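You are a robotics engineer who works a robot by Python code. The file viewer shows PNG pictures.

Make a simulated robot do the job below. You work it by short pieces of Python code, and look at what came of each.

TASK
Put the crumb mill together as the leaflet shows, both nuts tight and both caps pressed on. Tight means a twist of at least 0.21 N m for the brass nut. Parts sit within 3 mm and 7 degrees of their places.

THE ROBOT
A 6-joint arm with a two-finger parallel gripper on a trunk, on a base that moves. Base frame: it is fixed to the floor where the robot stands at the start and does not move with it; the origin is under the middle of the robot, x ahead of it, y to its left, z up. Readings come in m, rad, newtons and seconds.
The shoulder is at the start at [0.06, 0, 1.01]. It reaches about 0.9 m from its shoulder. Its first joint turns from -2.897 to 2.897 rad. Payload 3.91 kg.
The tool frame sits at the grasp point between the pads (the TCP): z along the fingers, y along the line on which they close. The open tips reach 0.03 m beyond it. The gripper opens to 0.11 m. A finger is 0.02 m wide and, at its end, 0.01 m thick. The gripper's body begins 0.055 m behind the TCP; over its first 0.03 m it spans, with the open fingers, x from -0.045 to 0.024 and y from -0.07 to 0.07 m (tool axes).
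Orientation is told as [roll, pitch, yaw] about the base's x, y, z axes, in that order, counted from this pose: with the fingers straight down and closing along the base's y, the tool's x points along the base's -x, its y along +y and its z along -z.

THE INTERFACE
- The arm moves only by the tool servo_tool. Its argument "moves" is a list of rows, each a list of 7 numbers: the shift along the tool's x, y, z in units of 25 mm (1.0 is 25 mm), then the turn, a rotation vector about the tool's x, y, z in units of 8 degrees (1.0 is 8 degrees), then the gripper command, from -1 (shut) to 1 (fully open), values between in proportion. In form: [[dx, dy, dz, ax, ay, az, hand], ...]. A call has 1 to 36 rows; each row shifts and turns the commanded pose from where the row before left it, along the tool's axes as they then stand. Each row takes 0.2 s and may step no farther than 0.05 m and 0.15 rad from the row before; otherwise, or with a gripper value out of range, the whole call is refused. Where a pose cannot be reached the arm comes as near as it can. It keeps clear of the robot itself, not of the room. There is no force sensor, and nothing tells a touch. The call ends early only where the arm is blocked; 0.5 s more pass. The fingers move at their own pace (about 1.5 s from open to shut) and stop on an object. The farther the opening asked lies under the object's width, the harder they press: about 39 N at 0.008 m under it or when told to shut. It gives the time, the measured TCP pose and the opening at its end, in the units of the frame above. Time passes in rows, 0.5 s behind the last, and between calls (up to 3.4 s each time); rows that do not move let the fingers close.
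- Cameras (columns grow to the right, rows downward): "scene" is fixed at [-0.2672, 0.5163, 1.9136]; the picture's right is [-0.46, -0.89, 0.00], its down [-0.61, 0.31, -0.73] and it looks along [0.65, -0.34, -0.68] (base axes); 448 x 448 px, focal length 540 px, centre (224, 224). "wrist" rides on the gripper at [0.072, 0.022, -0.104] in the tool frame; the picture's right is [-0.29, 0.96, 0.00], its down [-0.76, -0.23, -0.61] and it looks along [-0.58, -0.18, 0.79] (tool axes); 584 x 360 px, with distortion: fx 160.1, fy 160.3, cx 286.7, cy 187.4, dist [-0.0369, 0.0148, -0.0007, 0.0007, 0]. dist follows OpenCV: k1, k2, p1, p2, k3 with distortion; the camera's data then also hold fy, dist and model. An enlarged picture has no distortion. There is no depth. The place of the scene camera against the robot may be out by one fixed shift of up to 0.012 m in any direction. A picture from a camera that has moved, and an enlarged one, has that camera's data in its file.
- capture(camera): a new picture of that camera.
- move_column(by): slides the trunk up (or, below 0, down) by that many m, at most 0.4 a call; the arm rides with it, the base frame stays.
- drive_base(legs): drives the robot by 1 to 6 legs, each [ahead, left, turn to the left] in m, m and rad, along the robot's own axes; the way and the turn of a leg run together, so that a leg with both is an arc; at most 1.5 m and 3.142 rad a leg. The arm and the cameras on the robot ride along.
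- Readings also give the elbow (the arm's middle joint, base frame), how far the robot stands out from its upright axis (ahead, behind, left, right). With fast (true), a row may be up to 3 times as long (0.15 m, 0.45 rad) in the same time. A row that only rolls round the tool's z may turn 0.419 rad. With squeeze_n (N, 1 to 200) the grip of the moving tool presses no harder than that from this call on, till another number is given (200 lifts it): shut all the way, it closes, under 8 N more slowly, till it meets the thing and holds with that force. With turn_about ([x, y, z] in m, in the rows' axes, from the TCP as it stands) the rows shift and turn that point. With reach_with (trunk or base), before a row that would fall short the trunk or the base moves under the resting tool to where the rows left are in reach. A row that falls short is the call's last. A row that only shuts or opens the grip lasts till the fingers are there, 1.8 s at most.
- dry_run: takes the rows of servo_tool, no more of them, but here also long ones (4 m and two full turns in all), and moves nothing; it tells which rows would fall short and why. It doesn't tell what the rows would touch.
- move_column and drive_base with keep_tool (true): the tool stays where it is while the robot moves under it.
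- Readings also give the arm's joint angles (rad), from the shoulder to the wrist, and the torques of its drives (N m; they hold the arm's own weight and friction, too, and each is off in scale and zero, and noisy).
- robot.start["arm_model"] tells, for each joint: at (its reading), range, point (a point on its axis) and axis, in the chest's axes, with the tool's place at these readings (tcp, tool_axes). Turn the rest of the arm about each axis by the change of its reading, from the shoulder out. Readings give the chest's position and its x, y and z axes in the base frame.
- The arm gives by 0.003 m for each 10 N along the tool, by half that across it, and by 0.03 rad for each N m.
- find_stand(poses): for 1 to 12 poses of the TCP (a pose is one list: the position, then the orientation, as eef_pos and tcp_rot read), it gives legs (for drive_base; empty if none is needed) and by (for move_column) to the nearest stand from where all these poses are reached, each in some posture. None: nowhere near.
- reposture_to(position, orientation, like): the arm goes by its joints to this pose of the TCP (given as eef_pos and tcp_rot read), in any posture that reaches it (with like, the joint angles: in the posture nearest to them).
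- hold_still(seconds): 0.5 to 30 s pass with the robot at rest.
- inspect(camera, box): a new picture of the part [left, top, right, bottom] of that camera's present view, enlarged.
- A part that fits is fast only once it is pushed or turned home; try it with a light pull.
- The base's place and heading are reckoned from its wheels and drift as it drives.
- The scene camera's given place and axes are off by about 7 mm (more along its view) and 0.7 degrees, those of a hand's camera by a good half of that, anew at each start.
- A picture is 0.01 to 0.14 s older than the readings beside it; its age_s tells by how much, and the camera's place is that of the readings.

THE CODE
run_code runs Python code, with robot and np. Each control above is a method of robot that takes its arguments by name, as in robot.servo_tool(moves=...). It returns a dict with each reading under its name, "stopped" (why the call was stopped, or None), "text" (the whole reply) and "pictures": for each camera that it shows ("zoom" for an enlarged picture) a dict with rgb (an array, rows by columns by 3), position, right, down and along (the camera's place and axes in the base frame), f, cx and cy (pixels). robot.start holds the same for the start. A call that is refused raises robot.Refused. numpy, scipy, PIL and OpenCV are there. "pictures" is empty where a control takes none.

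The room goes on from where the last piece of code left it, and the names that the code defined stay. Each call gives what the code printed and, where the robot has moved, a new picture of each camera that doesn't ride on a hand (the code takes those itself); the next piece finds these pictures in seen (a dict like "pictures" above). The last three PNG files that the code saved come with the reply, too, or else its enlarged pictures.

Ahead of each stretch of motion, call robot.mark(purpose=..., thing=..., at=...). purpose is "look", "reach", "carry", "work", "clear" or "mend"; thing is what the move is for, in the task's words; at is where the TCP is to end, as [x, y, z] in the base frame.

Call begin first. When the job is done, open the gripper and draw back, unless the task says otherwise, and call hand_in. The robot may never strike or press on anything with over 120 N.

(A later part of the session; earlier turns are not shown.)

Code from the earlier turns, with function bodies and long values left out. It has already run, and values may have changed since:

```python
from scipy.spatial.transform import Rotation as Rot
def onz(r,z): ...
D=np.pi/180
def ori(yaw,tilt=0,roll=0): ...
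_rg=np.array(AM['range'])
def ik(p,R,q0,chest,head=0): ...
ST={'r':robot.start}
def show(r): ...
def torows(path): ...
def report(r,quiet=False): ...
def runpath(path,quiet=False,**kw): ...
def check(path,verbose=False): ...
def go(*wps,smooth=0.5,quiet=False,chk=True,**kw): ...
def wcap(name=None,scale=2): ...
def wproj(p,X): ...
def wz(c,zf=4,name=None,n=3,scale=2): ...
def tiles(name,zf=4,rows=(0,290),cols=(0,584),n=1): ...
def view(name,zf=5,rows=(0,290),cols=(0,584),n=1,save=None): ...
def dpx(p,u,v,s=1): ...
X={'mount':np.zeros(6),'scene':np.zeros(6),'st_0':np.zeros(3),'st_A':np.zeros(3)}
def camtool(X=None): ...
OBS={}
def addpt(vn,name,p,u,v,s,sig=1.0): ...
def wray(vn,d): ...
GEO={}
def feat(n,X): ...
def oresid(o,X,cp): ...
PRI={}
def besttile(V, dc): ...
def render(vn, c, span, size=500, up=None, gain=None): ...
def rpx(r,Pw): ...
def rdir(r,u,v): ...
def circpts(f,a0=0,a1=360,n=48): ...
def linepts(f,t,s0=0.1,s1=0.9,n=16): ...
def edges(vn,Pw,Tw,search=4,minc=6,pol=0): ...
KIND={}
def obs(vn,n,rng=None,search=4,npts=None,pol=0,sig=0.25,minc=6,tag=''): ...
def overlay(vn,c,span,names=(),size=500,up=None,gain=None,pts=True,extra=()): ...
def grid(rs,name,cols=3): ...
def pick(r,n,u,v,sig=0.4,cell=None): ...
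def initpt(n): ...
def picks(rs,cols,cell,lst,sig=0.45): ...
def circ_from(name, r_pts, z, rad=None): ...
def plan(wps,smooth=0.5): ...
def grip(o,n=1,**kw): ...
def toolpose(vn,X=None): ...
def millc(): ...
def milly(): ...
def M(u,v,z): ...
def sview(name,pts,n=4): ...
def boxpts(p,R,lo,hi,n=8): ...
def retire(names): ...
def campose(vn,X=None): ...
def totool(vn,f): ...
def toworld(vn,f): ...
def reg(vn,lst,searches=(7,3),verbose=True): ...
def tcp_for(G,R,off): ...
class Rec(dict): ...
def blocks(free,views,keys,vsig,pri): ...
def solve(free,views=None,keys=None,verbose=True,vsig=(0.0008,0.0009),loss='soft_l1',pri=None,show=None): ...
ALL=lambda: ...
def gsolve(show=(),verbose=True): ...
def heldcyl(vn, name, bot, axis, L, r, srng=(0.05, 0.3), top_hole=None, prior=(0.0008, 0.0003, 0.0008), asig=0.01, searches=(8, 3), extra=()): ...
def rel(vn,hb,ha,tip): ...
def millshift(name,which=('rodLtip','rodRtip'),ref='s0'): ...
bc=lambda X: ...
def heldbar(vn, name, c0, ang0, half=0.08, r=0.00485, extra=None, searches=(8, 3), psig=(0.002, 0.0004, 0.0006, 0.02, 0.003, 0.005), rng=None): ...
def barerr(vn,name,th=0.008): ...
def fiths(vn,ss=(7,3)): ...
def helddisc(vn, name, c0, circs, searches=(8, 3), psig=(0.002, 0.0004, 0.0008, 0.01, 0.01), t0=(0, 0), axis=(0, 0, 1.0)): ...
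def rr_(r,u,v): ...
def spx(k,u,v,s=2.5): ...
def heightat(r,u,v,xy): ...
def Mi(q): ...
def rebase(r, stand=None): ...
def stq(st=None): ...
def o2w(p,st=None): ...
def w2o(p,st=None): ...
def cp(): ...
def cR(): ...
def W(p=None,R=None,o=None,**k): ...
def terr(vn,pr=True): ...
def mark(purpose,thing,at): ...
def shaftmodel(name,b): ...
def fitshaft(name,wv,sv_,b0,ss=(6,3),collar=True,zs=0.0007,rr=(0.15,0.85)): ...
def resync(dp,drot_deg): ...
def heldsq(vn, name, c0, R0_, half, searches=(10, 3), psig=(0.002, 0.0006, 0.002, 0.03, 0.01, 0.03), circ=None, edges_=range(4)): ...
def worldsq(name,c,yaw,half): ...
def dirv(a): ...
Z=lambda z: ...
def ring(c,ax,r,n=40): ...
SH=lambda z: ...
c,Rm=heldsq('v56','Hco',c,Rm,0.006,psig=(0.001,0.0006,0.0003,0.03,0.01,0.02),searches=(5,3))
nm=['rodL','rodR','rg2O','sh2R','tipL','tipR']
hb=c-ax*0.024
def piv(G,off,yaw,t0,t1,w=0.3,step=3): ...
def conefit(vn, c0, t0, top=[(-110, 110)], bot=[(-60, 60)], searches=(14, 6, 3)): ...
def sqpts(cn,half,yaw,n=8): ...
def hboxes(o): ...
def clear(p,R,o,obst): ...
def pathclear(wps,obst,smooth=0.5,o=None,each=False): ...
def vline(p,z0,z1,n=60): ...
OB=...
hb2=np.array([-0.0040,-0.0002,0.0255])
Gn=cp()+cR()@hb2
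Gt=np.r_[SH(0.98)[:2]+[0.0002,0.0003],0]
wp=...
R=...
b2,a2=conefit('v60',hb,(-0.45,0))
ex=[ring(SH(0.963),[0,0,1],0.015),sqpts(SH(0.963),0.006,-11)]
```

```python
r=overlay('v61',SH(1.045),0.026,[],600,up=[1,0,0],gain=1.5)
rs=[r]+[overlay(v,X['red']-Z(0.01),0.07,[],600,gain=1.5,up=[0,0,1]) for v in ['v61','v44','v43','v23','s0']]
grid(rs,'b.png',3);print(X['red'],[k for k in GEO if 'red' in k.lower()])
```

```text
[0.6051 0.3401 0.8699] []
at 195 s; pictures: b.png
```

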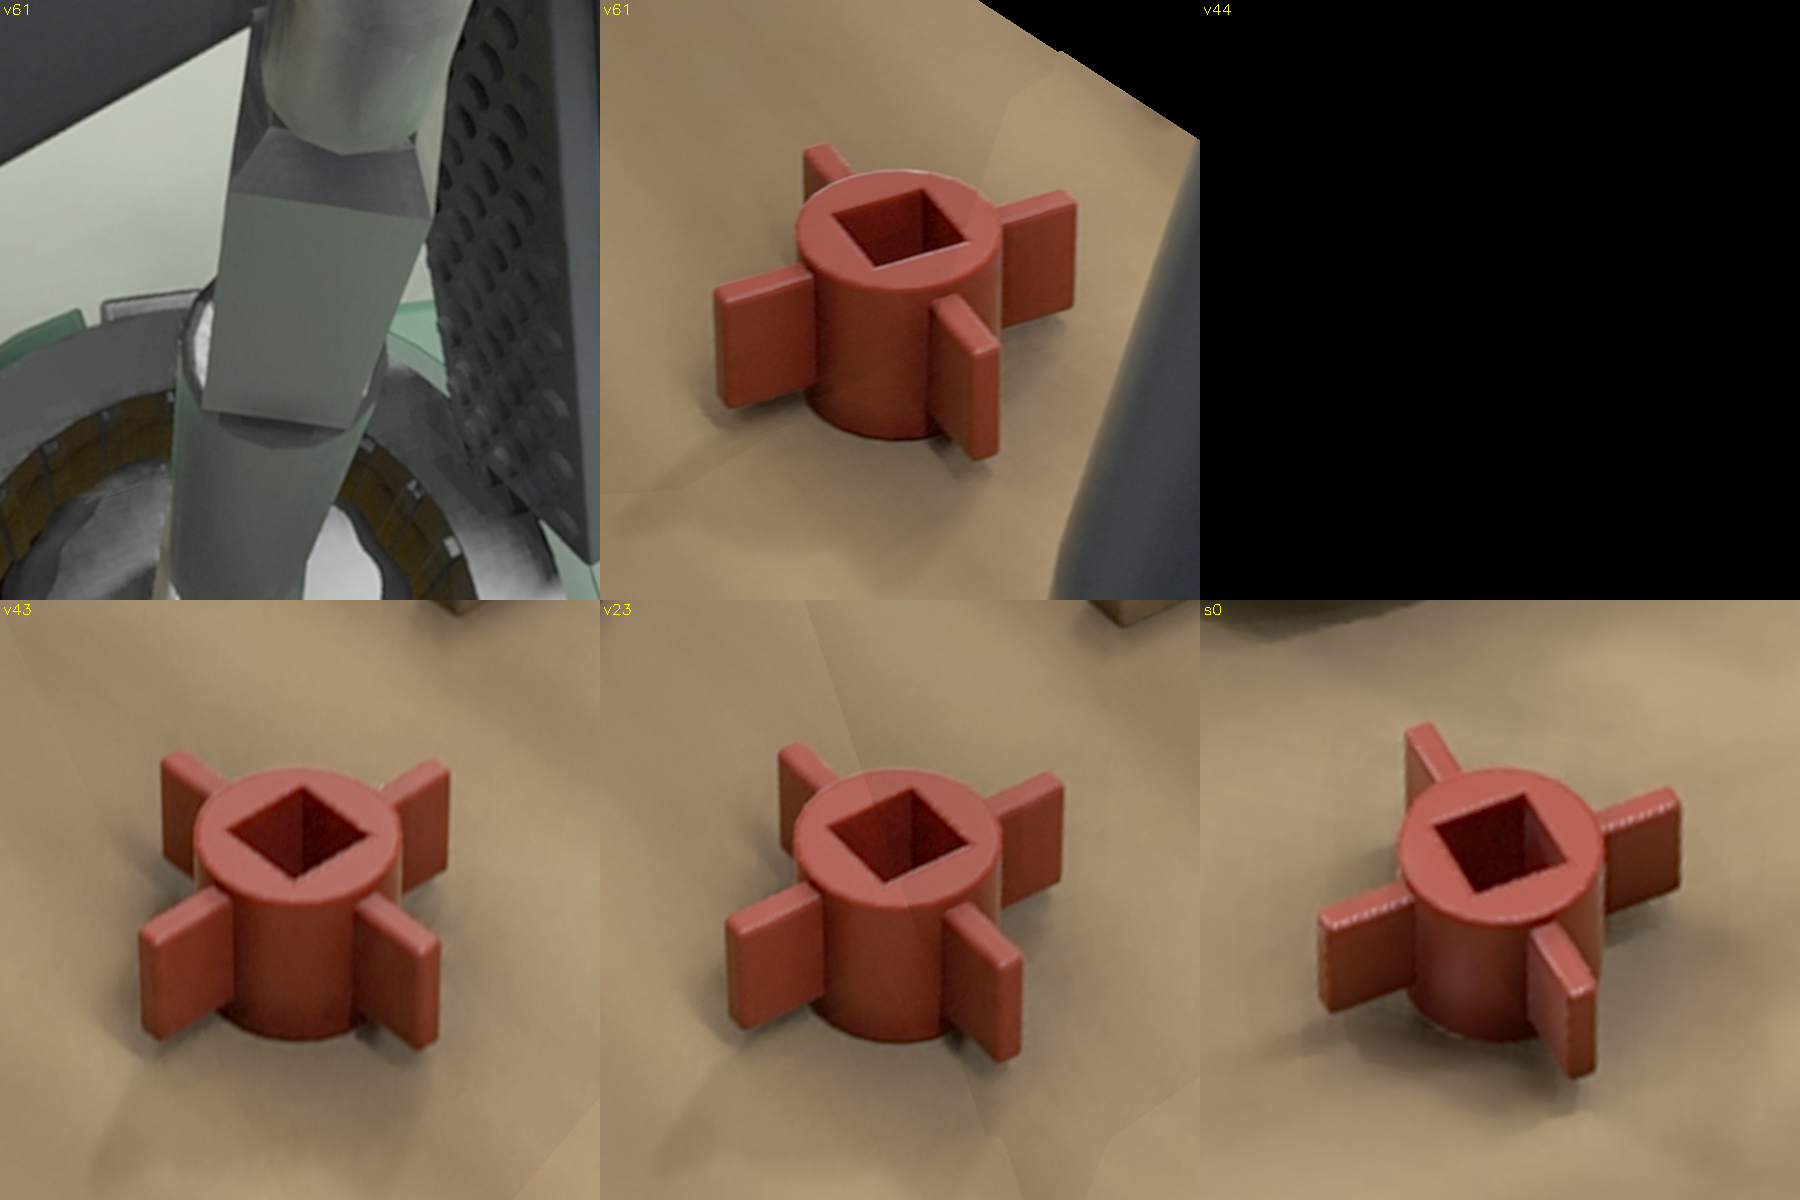

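```python
q=[onz(rr_(r,u,v),1.0388) for u,v in[(205,410),(348,430)]];print('shaft yaw',np.arctan2(*(q[0]-q[1])[1::-1])/D-90,np.linalg.norm(q[0]-q[1]))
RD=worldsq('Hrd',X['red'],13.9*D,0.0061)
for s in (8,3):
    for vn in ['v61','v43','v23']:
        for n,rg,kw in RD: obs(vn,n,rg,search=s,**kw)
    solve(['Hrd'],views=['v61','v43','v23'],pri={'z':lambda X:np.r_[(X['Hrd'][2]-0.8698)/0.0005]},verbose=s==3)
ry=X['Hrd'][3]/D;print(ry)
Rg=ori(ry,-23);offr=np.array([0.002,0,0.0255]);pg=tcp_for(np.r_[X['Hrd'][:2],0.8590],Rg,offr)
p0=cp();R0=cR()
wp=[W(p0+0.025*dirv(25)+Z(0.05),ori(28,-24),0.058,v=0.12),W(p0+0.04*dirv(25)+Z(0.115),v=0.16),W(np.array([0.60,0.13,1.105]),ori(20,-23),v=0.22),W(pg+Z(0.07),Rg,v=0.22),W(pg+Z(0.024),v=0.1)]
pathclear(wp,OB);check(plan(wp))
```

```text
shaft yaw -6.825414951264975 0.006628138557175475
Hrd [604.94 340.42 869.97 245.61] +- [ 0.11  0.28  0.24 11.69]
cost 18.6 n 85 bad: {}
14.072283883265838
{'rodL': (np.float64(12.1), 'palm', 0), 'rodR': (np.float64(35.9), 'fR', 0), 'shaft': (np.float64(5.8), 'palm', 0), 'pin': (np.float64(10.1), 'palm', 0)}
rows 22 ik err 0.0118 max dq 0.15 qmin [-0.6   0.71  0.    0.7  -0.44  1.36 -0.9 ] qmax [-0.09  1.25  0.    1.47  0.14  2.01  0.34]
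at 195 s; pictures: none, as the robot has not moved
```

```python
print(_rg)
def qat(p,R,dz=0,q0=None,chest=None,head=None):
    r=ST['r'];ch=np.array(r['chest position'])+[0,0,dz] if chest is None else chest;hd=np.arctan2(r['chest axes'][0][1],r['chest axes'][0][0]) if head is None else head
    q,e=ik(w2o(p),stq()[0].T@R,q0 if q0 is not None else [0,0.6,0,1.4,0,1.0,0],ch,hd);return q[[0,1,3,4,5,6]].round(2),round(e,4)
offt=np.array([0,0,0.012])
poses={'redpick':(pg,Rg),'redover':(tcp_for(SH(1.091),ori(-7,-23),offr),ori(-7,-23)),'redseat':(tcp_for(SH(0.975),ori(5,-23),offr),ori(5,-23)),
'tube1':(tcp_for(X['tube1'][:3]-Z(0.03),ori(20,42),offt),ori(20,42)),'tube2':(tcp_for(X['tube2'][:3]-Z(0.03),ori(27,42),offt),ori(27,42)),
'overL':(tcp_for(X['rodLtip']+Z(0.07),ori(10,42),offt),ori(10,42)),'seatL':(tcp_for(X['rodLtip']-Z(0.055),ori(10,42),offt),ori(10,42)),'overR':(tcp_for(X['rodRtip']+Z(0.07),ori(-12,42),offt),ori(-12,42)),'seatR':(tcp_for(X['rodRtip']-Z(0.055),ori(-12,42),offt),ori(-12,42))}
for dz in (-0.05,-0.1,-0.14,-0.18):
    print(dz)
    for k,(p,R) in poses.items(): print('  ',k,*qat(p,R,dz))
```

```text
[[-2.8623  2.8623]
 [-1.4661  2.0595]
 [ 0.      0.    ]
 [ 0.0349  2.6529]
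 [-2.8623  2.8623]
 [-2.0071  2.0071]
 [-3.002   3.002 ]]
-0.05
   redpick [-0.6   1.21  0.69  0.14  1.62  0.34] 0.0
   redover [-0.05  0.66  1.12 -0.15  2.01 -0.51] 0.0318
   redseat [-0.1   0.86  1.17 -0.24  1.87 -0.61] 0.0
   tube1 [-0.44  1.17  0.64 -0.32  1.01 -0.29] 0.0
   tube2 [-0.55  1.22  0.54 -0.31  1.05 -0.32] 0.0
   overL [-0.34  0.05  1.74 -0.35  1.06 -0.21] 0.0
   seatL [-0.34  0.24  1.96 -0.49  0.68  0.01] 0.0
   overR [ 0.07  0.13  1.66 -0.34  1.04 -0.25] 0.0
   seatR [ 0.07  0.31  1.88 -0.47  0.68 -0.04] 0.0
-0.1
   redpick [-0.6   1.14  0.67  0.14  1.71  0.35] 0.0
   redover [-0.05  0.57  1.12 -0.16  2.01 -0.53] 0.0549
   redseat [-0.1   0.79  1.12 -0.25  1.98 -0.64] 0.0
   tube1 [-0.44  1.12  0.59 -0.31  1.11 -0.33] 0.0
   tube2 [-0.55  1.17  0.49 -0.29  1.15 -0.36] 0.0
   overL [-0.34  0.02  1.61 -0.32  1.2  -0.27] 0.0
   seatL [-0.34  0.15  1.89 -0.41  0.83 -0.1 ] 0.0
   overR [ 0.07  0.1   1.54 -0.31  1.19 -0.3 ] 0.0
   seatR [ 0.07  0.22  1.8  -0.4   0.83 -0.14] 0.0
-0.14
   redpick [-0.6   1.1   0.63  0.14  1.79  0.36] 0.0
   redover [-0.05  0.5   1.1  -0.17  2.01 -0.55] 0.0741
   redseat [-0.11  0.71  1.12 -0.26  2.01 -0.66] 0.0125
   tube1 [-0.44  1.09  0.52 -0.29  1.2  -0.36] 0.0
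   tube2 [-0.55  1.15  0.41 -0.28  1.24 -0.39] 0.0
   overL [-0.34  0.01  1.51 -0.31  1.31 -0.31] 0.0
   seatL [-0.34  0.09  1.81 -0.37  0.95 -0.17] 0.0
   overR [ 0.07  0.09  1.43 -0.3   1.3  -0.34] 0.0
   seatR [ 0.07  0.17  1.73 -0.36  0.94 -0.2 ] 0.0
-0.18
   redpick [-0.6   1.07  0.57  0.14  1.88  0.38] 0.0
   redover [-0.05  0.45  1.07 -0.19  2.01 -0.57] 0.0937
   redseat [-0.11  0.63  1.13 -0.27  2.01 -0.69] 0.03
   tube1 [-0.44  1.08  0.43 -0.28  1.3  -0.39] 0.0
   tube2 [-0.55  1.14  0.3  -0.28  1.35 -0.42] 0.0
   overL [-0.34  0.01  1.38 -0.3   1.43 -0.34] 0.0
   seatL [-0.34  0.05  1.72 -0.34  1.07 -0.22] 0.0
   overR [ 0.07  0.09  1.31 -0.29  1.42 -0.37] 0.0
   seatR [ 0.07  0.13  1.65 -0.33  1.06 -0.25] 0.0
at 195 s; pictures: none, as the robot has not moved
```

```python
for dz in (0,0.03,0.048):
    print(dz)
    for t in (-23,-21):
        print('  ',t,'over',*qat(tcp_for(SH(1.091),ori(-7,t),offr),ori(-7,t),dz),'pick',*qat(pg,ori(ry,t),dz),'mid',*qat(np.array([0.585,0.08,1.105]),ori(5,t),dz))
r=ST['r'];q=np.array(r['joint angles'])
for p,R,o in plan(wp):
    q,e=ik(p,R,q,np.array(r['chest position']),0);print(p,q.round(2),round(e,4))
```

```text
0
   -23 over [-0.04  0.77  1.11 -0.14  2.01 -0.5 ] 0.0101 pick [-0.63  1.51  0.31  0.04  2.01 -0.26] 0.0252 mid [-0.24  0.8   1.06 -0.15  2.01 -0.51] 0.0138
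   -21 over [-0.05  0.76  1.1  -0.14  2.01 -0.49] 0.0045 pick [-0.64  1.52  0.3   0.03  2.01 -0.25] 0.0199 mid [-0.25  0.79  1.05 -0.15  2.01 -0.5 ] 0.0081
0.03
   -23 over [-0.04  0.83  1.1  -0.13  2.   -0.49] 0.0 pick [-0.63  1.59  0.25  0.04  2.01 -0.26] 0.0234 mid [-0.24  0.86  1.04 -0.14  2.01 -0.5 ] 0.0022
   -21 over [-0.05  0.81  1.12 -0.13  1.96 -0.48] 0.0 pick [-0.64  1.59  0.23  0.03  2.01 -0.25] 0.0182 mid [-0.24  0.85  1.05 -0.14  1.99 -0.5 ] 0.0
0.048
   -23 over [-0.04  0.85  1.12 -0.13  1.96 -0.48] 0.0 pick [-0.63  1.63  0.2   0.04  2.01 -0.26] 0.023 mid [-0.24  0.89  1.05 -0.14  1.98 -0.5 ] 0.0
   -21 over [-0.05  0.83  1.14 -0.13  1.92 -0.48] 0.0 pick [-0.64  1.64  0.19  0.03  2.01 -0.25] 0.0178 mid [-0.24  0.87  1.07 -0.14  1.95 -0.49] 0.0
[ 0.5628 -0.0103  0.9923] [-0.09  0.71  0.    1.47 -0.22  1.36 -0.44] 0.0
[ 0.5654 -0.0092  0.9979] [-0.1   0.73  0.    1.44 -0.24  1.42 -0.48] 0.0
[ 0.5694 -0.0074  1.0067] [-0.12  0.75  0.    1.39 -0.27  1.5  -0.55] 0.0
[ 0.5736 -0.0055  1.0159] [-0.14  0.78  0.    1.34 -0.31  1.59 -0.63] 0.0
[ 0.5778 -0.0035  1.0252] [-0.17  0.8   0.    1.29 -0.36  1.66 -0.72] 0.0
[ 0.5822 -0.0016  1.0361] [-0.19  0.82  0.    1.25 -0.4   1.73 -0.8 ] 0.0
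[0.5874 0.0008 1.0549] [-0.2   0.82  0.    1.2  -0.43  1.8  -0.87] 0.0
[0.5932 0.0056 1.0806] [-0.21  0.8   0.    1.15 -0.44  1.88 -0.9 ] 0.0
[0.5971 0.0245 1.099 ] [-0.24  0.8   0.    1.08 -0.42  1.95 -0.89] 0.0
[0.5985 0.0591 1.1052] [-0.29  0.82  0.    1.02 -0.36  2.01 -0.82] 0.0019
[0.5989 0.1005 1.1024] [-0.35  0.84  0.    0.99 -0.28  2.01 -0.7 ] 0.0104
[0.6003 0.1371 1.0912] [-0.39  0.88  0.    0.94 -0.2   2.01 -0.57] 0.0117
[0.6027 0.1691 1.0715] [-0.42  0.94  0.    0.88 -0.12  2.01 -0.42] 0.0057
[0.6054 0.1997 1.0495] [-0.45  1.    0.    0.82 -0.05  1.99 -0.27] 0.0
[0.6081 0.2303 1.0275] [-0.48  1.04  0.    0.79  0.01  1.92 -0.12] 0.0
[0.6108 0.2609 1.0055] [-0.51  1.08  0.    0.76  0.06  1.85  0.02] 0.0
[0.6135 0.2915 0.9835] [-0.54  1.12  0.    0.74  0.1   1.77  0.15] 0.0
[0.6158 0.318  0.9617] [-0.57  1.15  0.    0.71  0.13  1.7   0.27] 0.0
[0.6171 0.3326 0.9409] [-0.59  1.19  0.    0.7   0.14  1.64  0.33] 0.0
[0.6173 0.3356 0.9218] [-0.59  1.22  0.    0.7   0.14  1.6   0.33] 0.0
[0.6173 0.3356 0.9098] [-0.59  1.24  0.    0.7   0.14  1.58  0.33] 0.0
[0.6173 0.3356 0.9057] [-0.59  1.24  0.    0.7   0.14  1.58  0.33] 0.0
at 195 s; pictures: none, as the robot has not moved
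```

```python
print(pg,ry,Rg,ori(ry,-23),offr)
print(qat(pg,Rg,0),qat(pg,Rg,0,q0=q),qat(pg,Rg,0.048,q0=q))
```

```text
[0.6164 0.3433 0.8817] 14.072283883265838 [[-0.8929 -0.2431 -0.379 ]
 [-0.2238  0.97   -0.095 ]
 [ 0.3907  0.     -0.9205]] [[-0.3829 -0.7072 -0.5944]
 [-0.6274  0.6713 -0.3946]
 [ 0.6781  0.2219 -0.7007]] [0.002  0.     0.0255]
(array([-0.6 ,  1.28,  0.69,  0.14,  1.54,  0.33]), 0.0) (array([-0.6 ,  1.28,  0.69,  0.14,  1.54,  0.33]), 0.0) (array([-0.6 ,  1.37,  0.66,  0.14,  1.48,  0.32]), 0.0)
at 195 s; pictures: none, as the robot has not moved
```

```python
R0=np.diag([-1.,1,-1]);print(np.abs(ori(ry,-23)-Rg).max())
import types,dis
def gl(f):
    out=set()
    def rec(c):
        for ins in dis.get_instructions(c):
            if ins.opname=='LOAD_GLOBAL': out.add(ins.argval)
        for k in c.co_consts:
            if isinstance(k,types.CodeType): rec(k)
    rec(f.__code__);return out
G_=globals();used=set()
for f in list(G_.values())+list(GEO.values())+list(PRI.values()):
    if isinstance(f,types.FunctionType) and f.__globals__ is G_: used|=gl(f)
print(sorted(u for u in used if u in G_ and not isinstance(G_[u],(types.FunctionType,types.ModuleType))))
print(sorted(u for u in used if u in G_ and isinstance(G_[u],types.FunctionType)))
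for dz in (0,-0.03,-0.06,-0.1):
    print(dz,'over',*qat(tcp_for(SH(1.091),ori(-7,-23),offr),ori(-7,-23),dz),'pick',*qat(pg,ori(ry,-23),dz),'tube',*qat(tcp_for(X['tube2'][:3]-Z(0.03),ori(27,42),offt),ori(27,42),dz),'seat',*qat(tcp_for(X['rodRtip']-Z(0.055),ori(-12,42),offt),ori(-12,42),dz))
```

```text
0.0
['AM', 'CM', 'D', 'DW', 'FING', 'GEO', 'JI', 'KIND', 'KW', 'LOG', 'MR', 'MT', 'OBS', 'P', 'PRI', 'R0', 'Rec', 'Rot', 'ST', 'VIEWS', 'VS', 'X', 'ZB', '_at', '_ax', '_pt', '_rg', 'robot']
['ALL', 'RR', 'Rz', 'W', '_campose', 'bc', 'besttile', 'blocks', 'camR', 'campose', 'camtool', 'check', 'circpts', 'clear', 'dpx', 'edges', 'feat', 'fk', 'hboxes', 'helddisc', 'ik', 'least_squares', 'linepts', 'millc', 'milly', 'o2w', 'obs', 'onz', 'oresid', 'ori', 'pick', 'plan', 'pose', 'ray0', 'rdir', 'render', 'report', 'rpx', 'rr_', 'runpath', 'sbox', 'shaftmodel', 'solve', 'stq', 'sv', 'sview', 'tcp_for', 'terr', 'tiles', 'toolpose', 'torows', 'toworld', 'tri', 'w2o', 'wproj', 'wray', 'zavg', 'zoom']
0 over [0.05 0.56 1.29 0.03 1.69 0.08] 0.0 pick [-0.6   1.28  0.69  0.14  1.54  0.33] 0.0 tube [-0.47  1.13  1.   -0.    0.27  0.  ] 0.0 seat [ 0.23  0.38  2.18 -0.06 -0.15  0.05] 0.0
-0.03 over [0.05 0.53 1.24 0.03 1.77 0.08] 0.0 pick [-0.6   1.24  0.7   0.14  1.59  0.33] 0.0 tube [-0.47  1.08  1.01 -0.    0.32  0.  ] 0.0 seat [ 0.23  0.28  2.16 -0.28 -0.03  0.27] 0.0
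-0.06 over [0.05 0.51 1.18 0.03 1.85 0.08] 0.0 pick [-0.6   1.19  0.69  0.14  1.64  0.34] 0.0 tube [-0.47  1.03  1.   -0.    0.38  0.  ] 0.0 seat [ 0.23  0.19  2.13  0.09  0.09 -0.1 ] 0.0
-0.1 over [0.05 0.49 1.08 0.03 1.97 0.09] 0.0 pick [-0.6   1.14  0.67  0.14  1.71  0.35] 0.0 tube [-0.47  0.97  0.98 -0.    0.45  0.  ] 0.0 seat [ 0.23  0.1   2.07  0.03  0.24 -0.04] 0.0
at 195 s; pictures: none, as the robot has not moved
```

```python
p0=cp()
wp=[W(p0+0.025*dirv(25)+Z(0.05),ori(28,-24),0.058,v=0.12),W(p0+0.04*dirv(25)+Z(0.115),v=0.16),W(np.array([0.60,0.13,1.105]),ori(20,-23),v=0.22),W(pg+Z(0.07),Rg,v=0.22),W(pg+Z(0.024),v=0.1)]
pathclear(wp,OB);assert check(plan(wp))
mark('reach','red agitator',pg)
go(*wp)
view('v62',save='a.png')
reg('v62',RD+[('rodL',(0.45,0.85))],searches=(12,4));print(totool('v62',X['Hrd']))
grid([overlay('v62',X['red']-Z(0.01),0.08,[n for n,_,_ in RD],800,up=[1,0,0],gain=1.5)],'b.png',1)
```

```text
{'rodL': (np.float64(12.9), 'palm', 0), 'rodR': (np.float64(36.4), 'fR', 0), 'shaft': (np.float64(6.0), 'palm', 0), 'pin': (np.float64(9.2), 'palm', 0)}
rows 18 ik err 0.0 max dq 0.11 qmin [-0.6   0.64  0.    0.7  -0.21  1.35 -0.42] qmax [-0.09  1.25  0.    1.48  0.14  1.73  0.34]
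rows 18 ik err 0.0 max dq 0.11 qmin [-0.6   0.64  0.    0.7  -0.21  1.35 -0.42] qmax [-0.09  1.25  0.    1.48  0.14  1.73  0.34]
#76 t 198.7  cmd [0.6173 0.3356 0.9057] err mm [-0.1 -0.4 -0.7] deg [0.07 0.17 0.27] open 0.0574 
   q [-0.597, 1.239, 0.0, 0.707, 0.138, 1.573, 0.326] tq [0.71, -25.7, 0.41, -6.71, -0.09, 0.46, -0.16] chest [0.1058, 0.0001, 1.1]
no edges v62 rodL
no edges v62 rodL
vw_v62 [ 2.02  1.37 -4.59  0.38 -0.02  0.13] +- [0.15 0.17 0.58 0.86 0.78 0.79]
cost 76.5 n 43 bad: {('v62', 'HrdE0'): 5.1, ('v62', 'HrdE1'): 2.3, ('v62', 'HrdE2'): 3.9, ('v62', 'HrdE3'): 2.2, 'vw_v62': 2.5}
v62 tool [0.6159 0.3433 0.9006] -cmd mm [-0.52  0.05 -5.13] deg [0.04 0.15 0.3 ]
[-0.0016 -0.0002  0.0326]
at 199 s; pictures: scene, a.png, b.png
```

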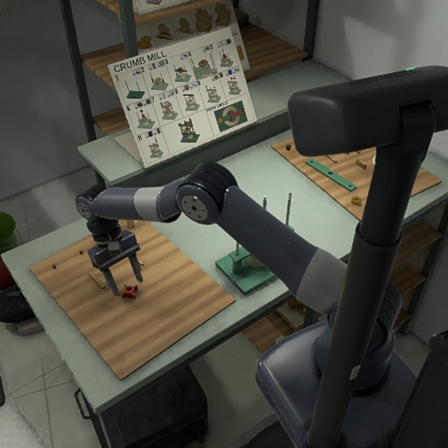

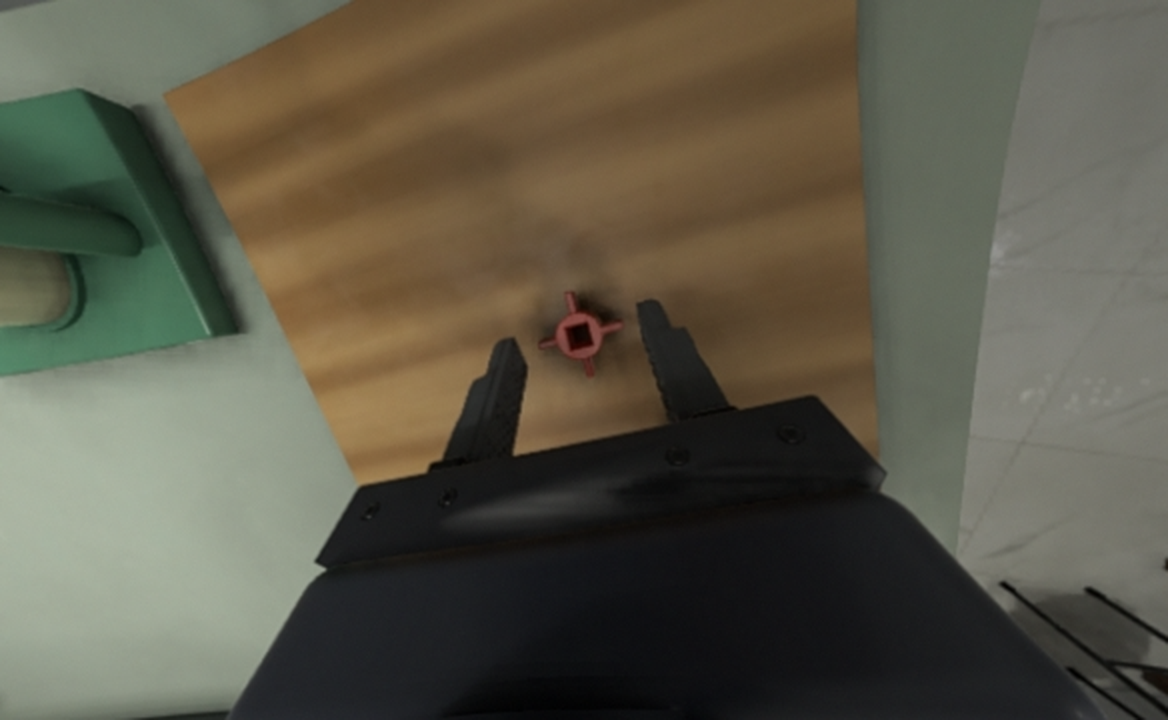

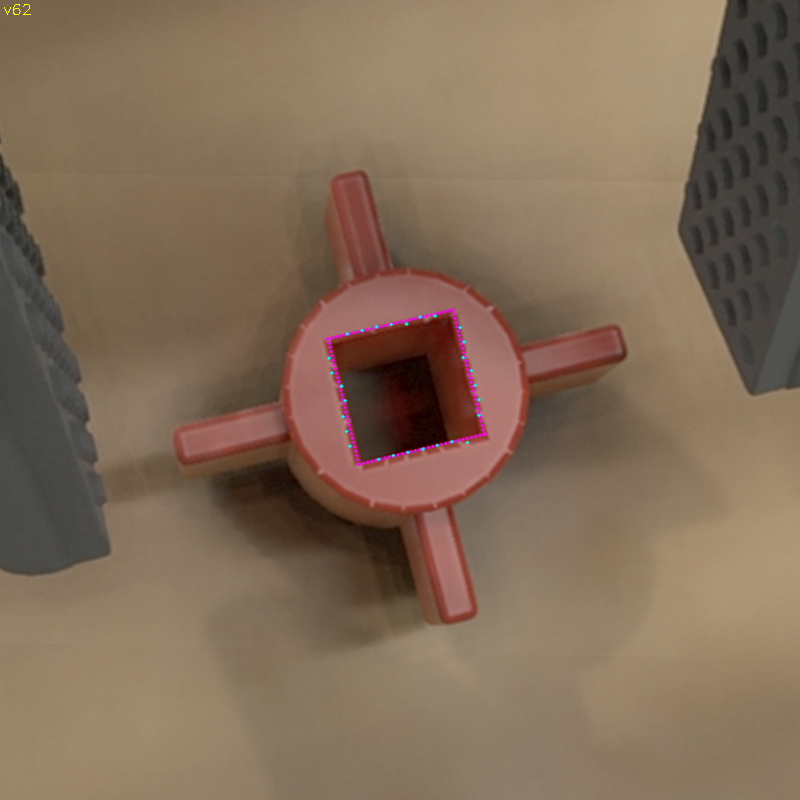

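```python
for k in [k for k in OBS if k[0]=='v62']: del OBS[k]
X['vw_v62']=np.zeros(6)
go(W(pg+Z(0.0006),ori(ry-0.2,-23),0.054,v=0.06),smooth=0.3)
grip(0.037,squeeze_n=20)
Rp=ori(-7,-23);pt=tcp_for(np.r_[SH(1.076)[:2],1.0915],Rp,offr)
mark('carry','red agitator',tcp_for(SH(0.975),ori(9.3,-23),offr))
go(W(cp()+Z(0.04),v=0.1),smooth=0.3)
view('v63',save='a.png')
```

```text
rows 4 ik err 0.0 max dq 0.01 qmin [-0.6   1.25  0.    0.69  0.14  1.54  0.33] qmax [-0.59  1.28  0.    0.7   0.14  1.57  0.33]
#77 t 199.8  cmd [0.6173 0.3356 0.8823] err mm [ 0.8 -0.1  0.2] deg [-0.07  0.31 -0.23] open 0.0535 
   q [-0.595, 1.283, 0.0, 0.693, 0.14, 1.546, 0.33] tq [0.22, -26.26, 0.22, -6.22, -0.05, 0.42, -0.15] chest [0.1059, 0.0002, 1.1]
#78 t 200.8  cmd [0.6173 0.3356 0.8823] err mm [0.6 0.4 0.3] deg [ 0.33 -0.01 -0.19] open 0.045 
   q [-0.595, 1.279, 0.0, 0.698, 0.143, 1.539, 0.326] tq [0.71, -25.36, 0.43, -6.58, -0.03, 0.52, -0.14] chest [0.1059, 0.0002, 1.1]
rows 4 ik err 0.0 max dq 0.02 qmin [-0.59  1.22  0.    0.7   0.14  1.55  0.33] qmax [-0.59  1.27  0.    0.7   0.14  1.6   0.34]
#79 t 202.2  cmd [0.6173 0.3356 0.9223] err mm [ 0.7 -1.1 -1.1] deg [ 0.33 -0.01 -0.19] open 0.045 
   q [-0.593, 1.213, 0.0, 0.707, 0.143, 1.599, 0.333] tq [0.5, -25.55, 0.5, -6.64, -0.06, 0.42, -0.18] chest [0.1058, 0.0001, 1.1]
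at 202 s; pictures: scene, a.png
```

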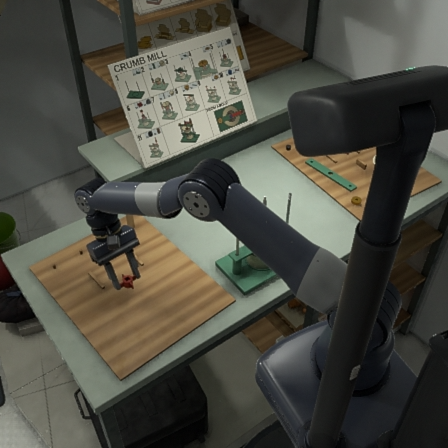

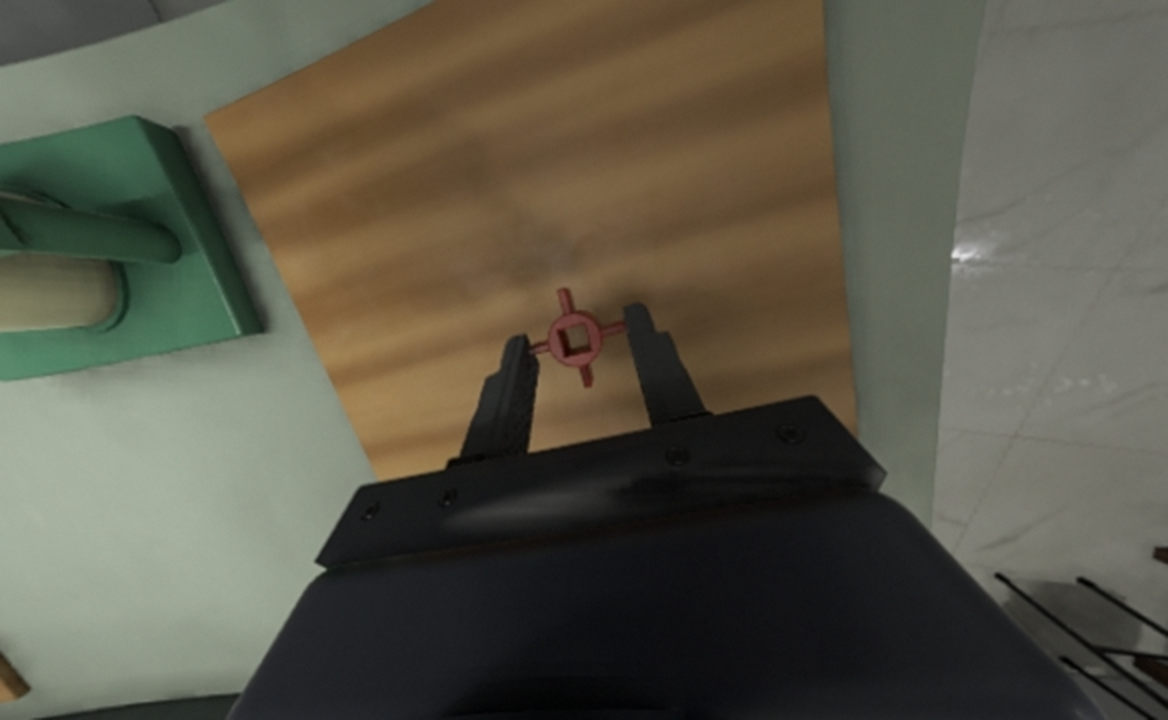

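```python
Rr0=ori(0,-23).T;axr=Rr0[:,2]
def redfit(vn,c0):
    h='h'+vn;campose(h);name='Hre';X[name]=np.r_[c0,0,0,0];x0=X[name].copy()
    Rm=lambda X:Rr0@Rot.from_rotvec([X[name][4],X[name][5],X[name][3]]).as_matrix();GEO[name+'M']=Rm
    KIND['HreO']='circ';GEO['HreO']=lambda X:np.r_[X[name][:3]-0.0005*Rm(X)[:,2],0.012,Rm(X)[:,2]]
    cs=np.array([[1,1,0],[-1,1,0],[-1,-1,0],[1,-1,0]])
    for j in range(4):
        KIND['HreE%d'%j]='line';GEO['HreE%d'%j]=(lambda j:lambda X:np.r_[X[name][:3]+Rm(X)@cs[j]*0.0061,X[name][:3]+Rm(X)@cs[(j+1)%4]*0.0061])(j)
        KIND['HreB%d'%j]='line';GEO['HreB%d'%j]=(lambda j:lambda X:np.r_[X[name][:3]+Rm(X)@(cs[j]*0.006-[0,0,0.022]),X[name][:3]+Rm(X)@(cs[(j+1)%4]*0.006-[0,0,0.022])])(j)
    return h,name,x0,Rm
c0=offr+axr*0.011+[0,0,0.0005]
h,name,x0,RmF=redfit('v63',c0)
grid([overlay('hv63',c0,0.05,['HreO']+['HreE%d'%j for j in range(4)]+['HreB%d'%j for j in range(4)],900,gain=1.5,up=[-1,0,0])],'b.png',1)
```

```text
at 202 s; pictures: b.png
```

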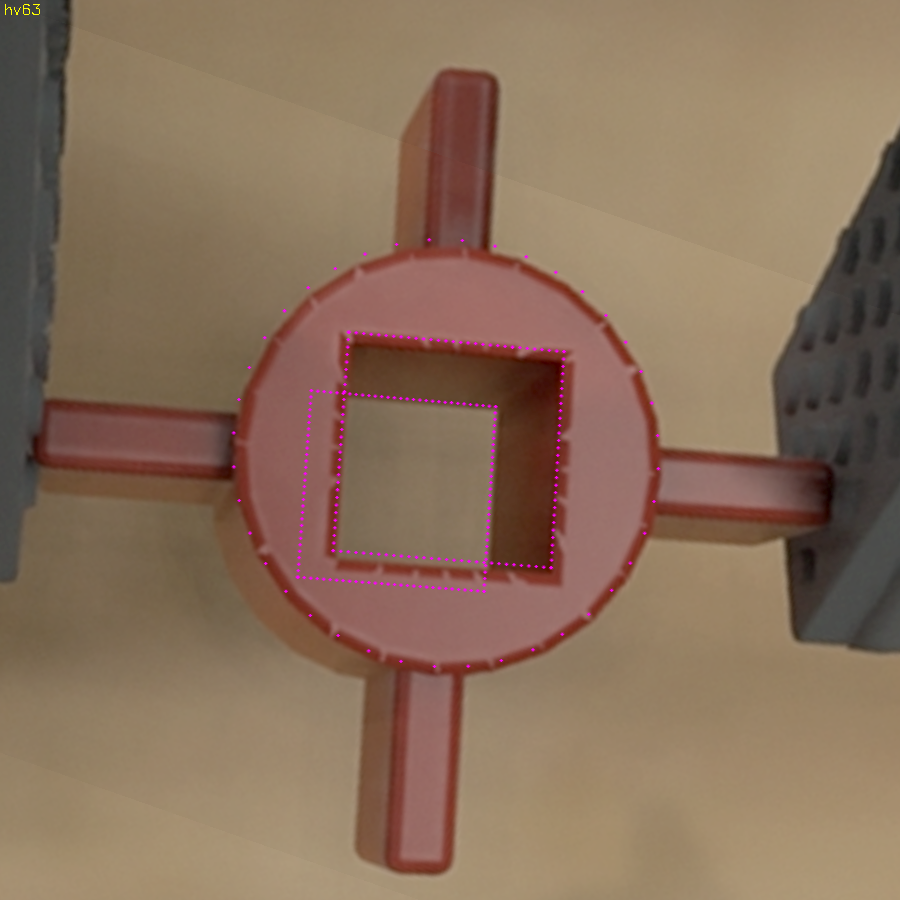

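```python
for s in (10,4):
    obs('hv63','HreO',None,search=s,npts=32,sig=0.6)
    solve(['Hre'],views=['hv63'],pri={'p':lambda X:(X['Hre']-x0)/[0.001,0.0005,0.0005,0.005,0.003,0.005]},verbose=s==4)
rc=X['Hre'][:3].copy();rax=RmF(X)[:,2];rb=rc-rax*0.022;print(rc,rb)
Rp=ori(-7,-23);pt=tcp_for(np.r_[SH(1.076)[:2],1.0815],Rp,rb)
p0=cp()
wp=[W(np.array([p0[0]-0.005,p0[1]-0.07,1.04]),v=0.2),W(np.array([0.595,0.13,1.128]),ori(2,-23),v=0.22),W(pt+Z(0.012),Rp,v=0.18),W(pt,v=0.05)]
pathclear(wp,OB);go(*wp)
view('v64',save='a.png')
reg('v64',[('rodL',(0.45,0.9)),('rodR',(0.45,0.9)),('tipL',None,dict(npts=14,sig=0.5)),('tipR',None,dict(npts=14,sig=0.5))])
rel('v64',rb,rax,feat('sh2T',X)[:3])
grid([overlay('v64',SH(1.07),0.06,nm,800,up=[1,0,0],gain=1.5,extra=[ring(SH(1.0763),[0,0,1],0.0015)])],'b.png',1)
```

```text
Hre [ 6.01 -0.44 16.94 -0.    0.4   1.41] +- [0.34 0.14 0.53 5.   3.04 5.28]
cost 19.8 n 38 bad: {}
[ 0.006  -0.0004  0.0169] [-0.0026 -0.0004  0.0372]
{'rodL': (np.float64(59.4), 'fL', 10), 'rodR': (np.float64(62.2), 'fR', 14), 'shaft': (np.float64(24.5), 'fR', 14), 'pin': (np.float64(20.2), 'fR', 14)}
rows 15 ik err 0.0 max dq 0.08 qmin [-0.59  0.55  0.    0.71  0.03  1.6   0.07] qmax [0.05 1.2  0.   1.29 0.14 1.76 0.33]
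#80 t 205.4  cmd [ 0.5679 -0.0164  1.1167] err mm [-1.6 -1.   0.2] deg [0.01 0.09 0.19] open 0.045 
   q [0.051, 0.555, 0.0, 1.286, 0.03, 1.702, 0.073] tq [0.12, -16.61, 0.03, -6.51, -0.24, 0.48, -0.12] chest [0.1048, -0.001, 1.0983]
vw_v64 [ 0.67  0.43  0.32  0.02 -0.27  0.63] +- [0.16 0.18 0.14 0.75 0.68 0.35]
cost 8.0 n 68 bad: {('v64', 'tipR'): 1.5}
v64 tool [ 0.5706 -0.0099  1.117 ] -cmd mm [-0.26 -0.63  0.24] deg [0.02 0.16 0.2 ]
bottom-tip mm [-0.37 -0.66  5.43] axis tilt deg [ 0.24 -0.05]
at 205 s; pictures: scene, a.png, b.png
```

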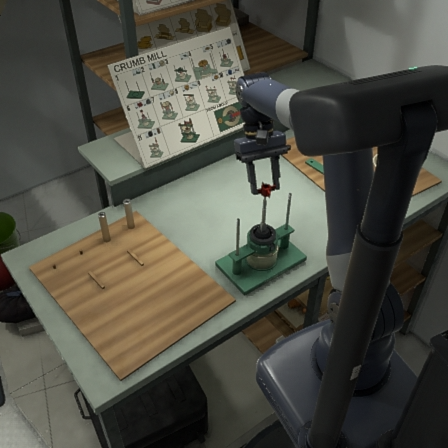

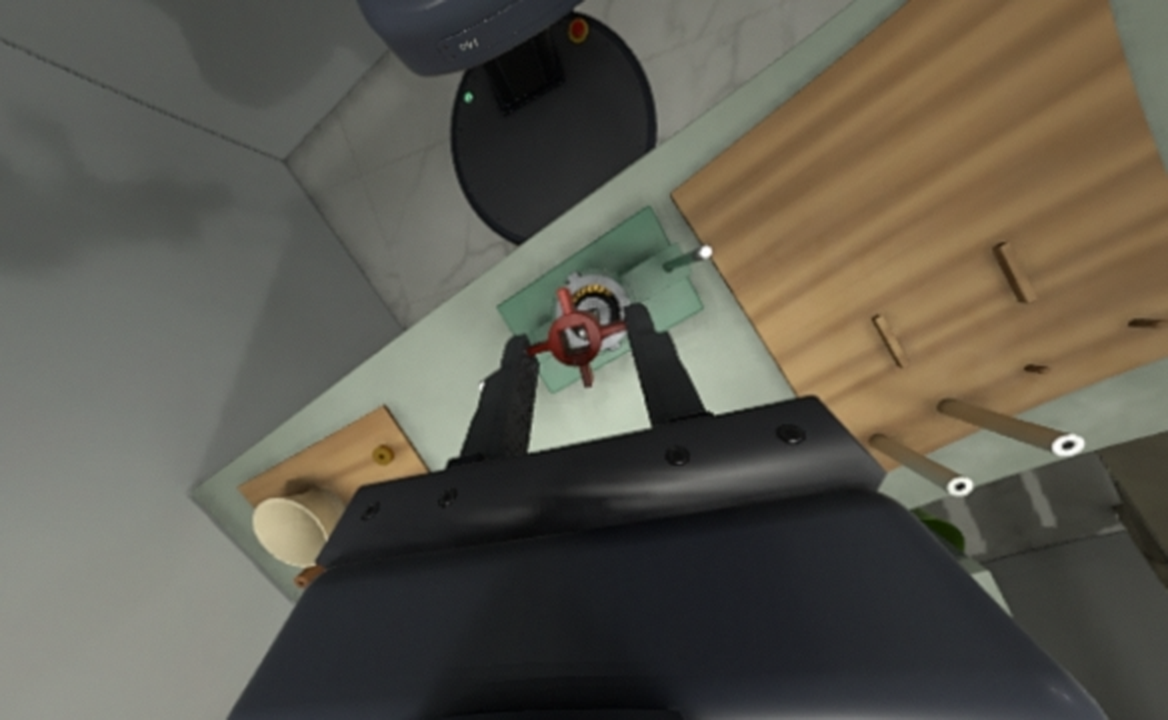

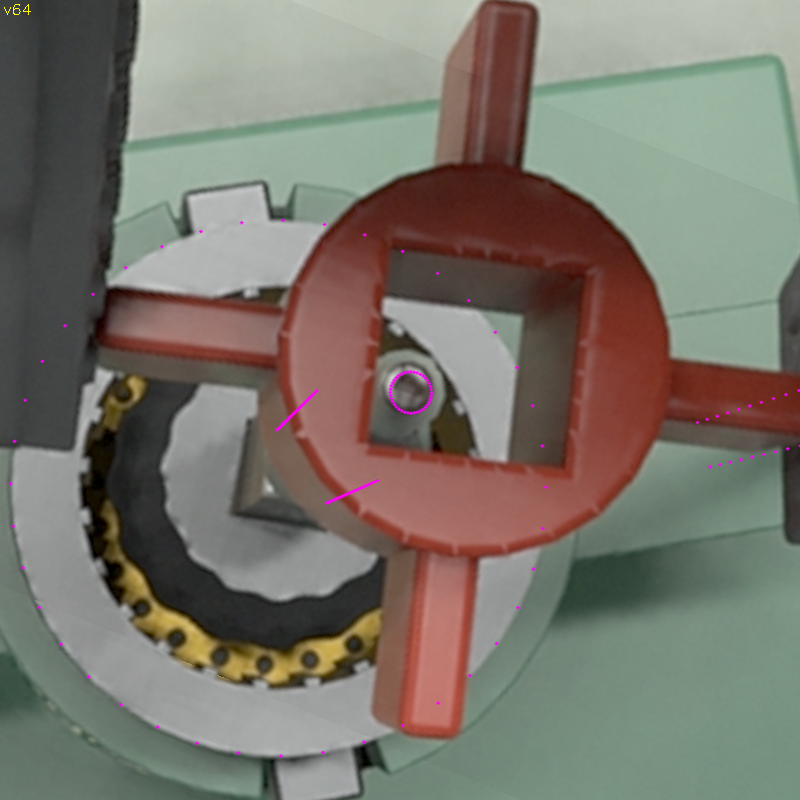

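```python
Gt=np.r_[SH(1.0)[:2]+[0.0002,0.0006],0]
wp=[W(tcp_for(Gt+Z(1.074),Rp,rb),v=0.04),W(tcp_for(Gt+Z(0.998),Rp,rb),v=0.06),W(tcp_for(Gt+Z(0.984),Rp,rb),v=0.025)]
for s in np.linspace(0,1,6)[1:]:
    Rq=ori(-7+19*s,-23);wp.append(W(tcp_for(Gt+Z(0.984-0.016*s),Rq,rb),Rq,w=0.4))
wp.append(W(tcp_for(Gt+Z(0.9652),Rq,rb),v=0.02))
pathclear(wp,OB,0.25,o=0.045);go(*wp,smooth=0.25)
view('v65',save='a.png');sview('s65',[SH(1.06),SH(0.97)])
reg('v65',[('rodL',(0.45,0.8)),('rodR',(0.45,0.8)),('rg2O',(150,230),dict(sig=0.5))],searches=(10,4))
rel('v65',rb,rax,SH(0.964))
ex=[ring(SH(0.986),[0,0,1],0.012),ring(SH(0.964),[0,0,1],0.012)]
grid([overlay('v65',SH(0.975),0.07,nm,850,up=[0,0,1],gain=1.5,extra=ex),overlay('s65',SH(0.975),0.08,nm,850,up=[0,0,1],gain=1.5,extra=ex)],'b.png',2)
```

```text
{'rodL': (np.float64(26.3), 'palm', 16), 'rodR': (np.float64(31.0), 'palm', 16), 'shaft': (np.float64(7.1), 'palm', 16), 'pin': (np.float64(9.0), 'palm', 12)}
rows 17 ik err 0.0 max dq 0.05 qmin [-0.02  0.56  0.    1.28 -0.07  1.4  -0.16] qmax [0.05 0.71 0.   1.43 0.03 1.7  0.08]
#81 t 209.1  cmd [ 0.568  -0.0118  1.0004] err mm [-2.9 -0.9  0.6] deg [ 0.    0.27 -0.1 ] open 0.045 
   q [-0.014, 0.707, 0.0, 1.433, -0.072, 1.4, -0.161] tq [0.88, -17.47, 0.39, -5.13, -0.16, 0.58, -0.22] chest [0.1049, -0.001, 1.0983]
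vw_v65 [ 2.02  0.75 -1.2  -0.2  -0.8   2.  ] +- [0.12 0.19 0.48 0.86 0.81 0.44]
cost 12.2 n 102 bad: {}
v65 tool [ 0.5703 -0.0052  0.9996] -cmd mm [-0.62 -0.55 -0.83] deg [ 0.09  0.19 -0.07]
bottom-tip mm [-0.63  0.08  0.41] axis tilt deg [ 0.27 -0.1 ]
at 209 s; pictures: scene, a.png, b.png
```

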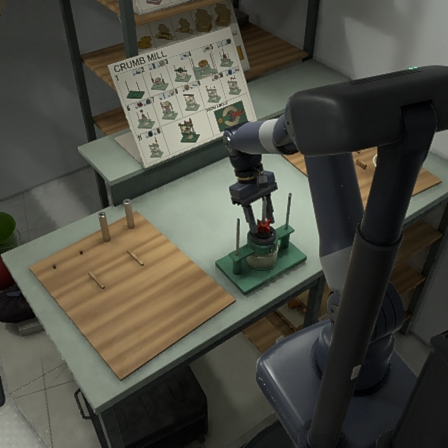

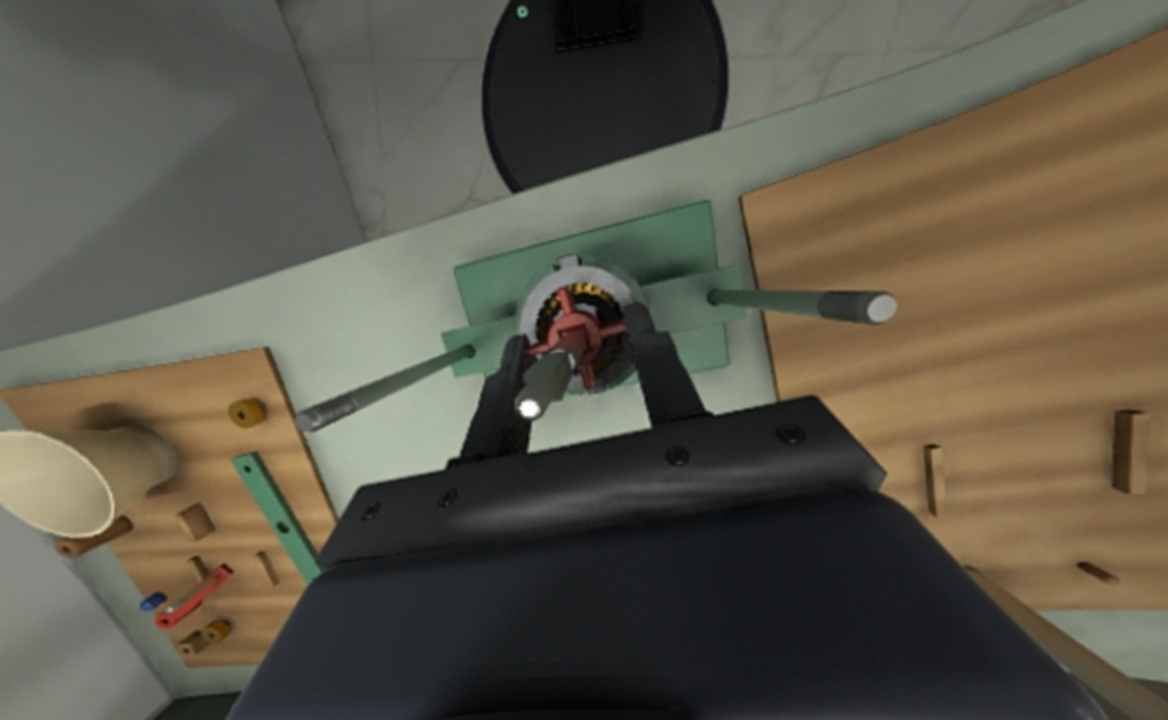

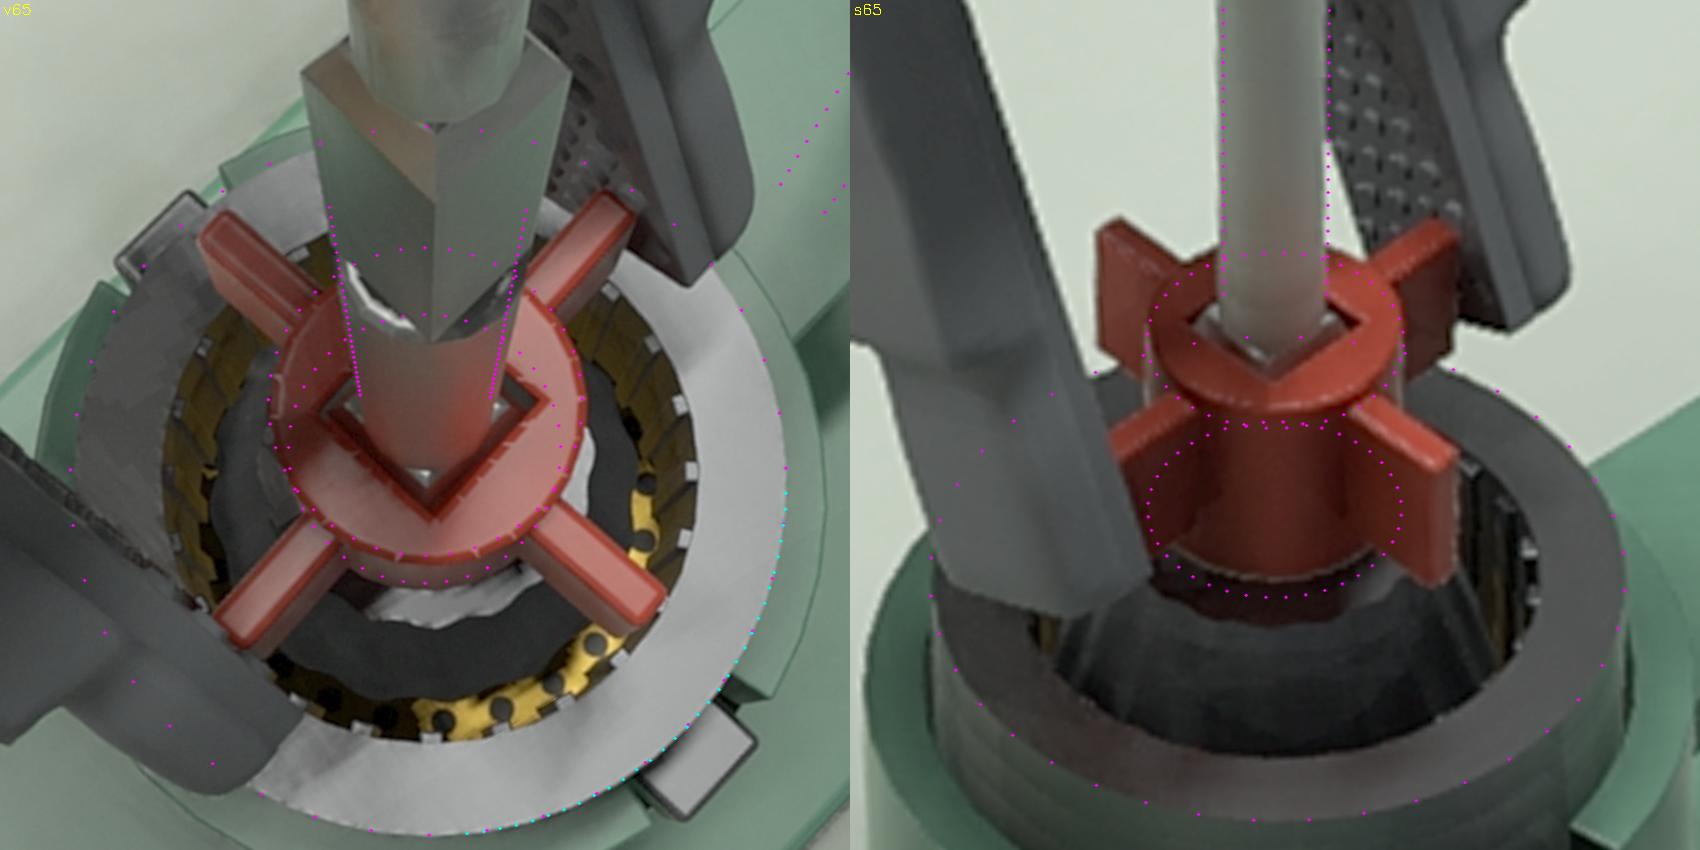

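```python
TT=20;offt=np.array([0,0,0.012])
def tubepose(top,yaw,depth=0.025): R=ori(yaw,TT);return tcp_for(np.array(top[:3])-Z(depth),R,offt),R
for k,(p,R) in {'t1':tubepose(X['tube1'],20.5),'t2':tubepose(X['tube2'],27),'oL':tubepose(X['rodLtip']+Z(0.1),10),'sL':tubepose(X['rodLtip']-Z(0.025),10),'oR':tubepose(X['rodRtip']+Z(0.1),-12),'sR':tubepose(X['rodRtip']-Z(0.025),-12)}.items(): print(k,*qat(p,R))
mark('clear','red agitator',cp()+Z(0.1))
grip(0.056)
pg,Rg=tubepose(X['tube1'],20.5);p0=cp()
wp=[W(p0+0.025*dirv(12)+Z(0.05),v=0.12),W(p0+0.05*dirv(20)+Z(0.10),ori(13,-17),0.044,v=0.18),W(np.array([0.72,0.13,1.08]),ori(17,3),v=0.22),W(pg-0.06*Rg[:,2]+Z(0.02),Rg,v=0.22),W(pg-0.02*Rg[:,2],v=0.1)]
OB['t1']=(vline(X['tube1'],0.85,0.936),0.01);OB['t2']=(vline(X['tube2'],0.85,0.936),0.01)
pathclear(wp,OB)
mark('reach','steel tube',pg)
go(*wp)
view('v66',save='a.png');sview('s66',[SH(1.06),SH(0.97)])
print([(k,KIND[k]) for k in GEO if k.startswith('tube')],[(k,KIND[k]) for k in KIND if k.startswith('tube')])
```

```text
t1 [-0.36  1.22  0.65 -0.    0.92  0.01] 0.0
t2 [-0.47  1.27  0.55  0.    0.97  0.  ] 0.0
oL [-0.18  0.09  1.82 -0.    0.89  0.01] 0.0
sL [-0.18  0.32  2.01 -0.01  0.46  0.01] 0.0
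oR [ 0.22  0.17  1.74  0.    0.89 -0.01] 0.0
sR [ 0.22  0.39  1.92  0.01  0.49 -0.02] 0.0
#82 t 209.8  cmd [ 0.568  -0.0118  1.0004] err mm [-2.8 -0.4  0.4] deg [ 0.12  0.23 -0.26] open 0.0559 
   q [-0.014, 0.707, 0.0, 1.433, -0.072, 1.4, -0.161] tq [0.19, -17.36, 0.27, -5.81, -0.22, 0.61, -0.11] chest [0.1048, -0.0009, 1.0983]
{'rodL': (np.float64(29.8), 'palm', 0), 'rodR': (np.float64(33.8), 'fRu', 0), 'shaft': (np.float64(9.3), 'palm', 0), 'pin': (np.float64(11.3), 'palm', 0), 't1': (np.float64(12.0), 'fR', 16), 't2': (np.float64(33.0), 'fLu', 16)}
rows 17 ik err 0.0 max dq 0.09 qmin [-0.36  0.65  0.    0.69 -0.07  0.93 -0.17] qmax [-0.02  1.17  0.    1.41  0.01  1.58  0.01]
#83 t 213.6  cmd [0.8282 0.2421 0.9491] err mm [-1.7  0.8 -1.4] deg [-0.19  0.06  0.07] open 0.0443 
   q [-0.36, 1.164, 0.0, 0.709, -0.005, 0.918, 0.009] tq [0.51, -25.62, 0.4, -7.87, -0.18, -0.26, -0.19] chest [0.1056, -0.0004, 1.0987]
[('tube1S', 'line'), ('tube2S', 'line')] [('tube1S', 'line'), ('tube2S', 'line')]
at 214 s; pictures: scene, a.png
```

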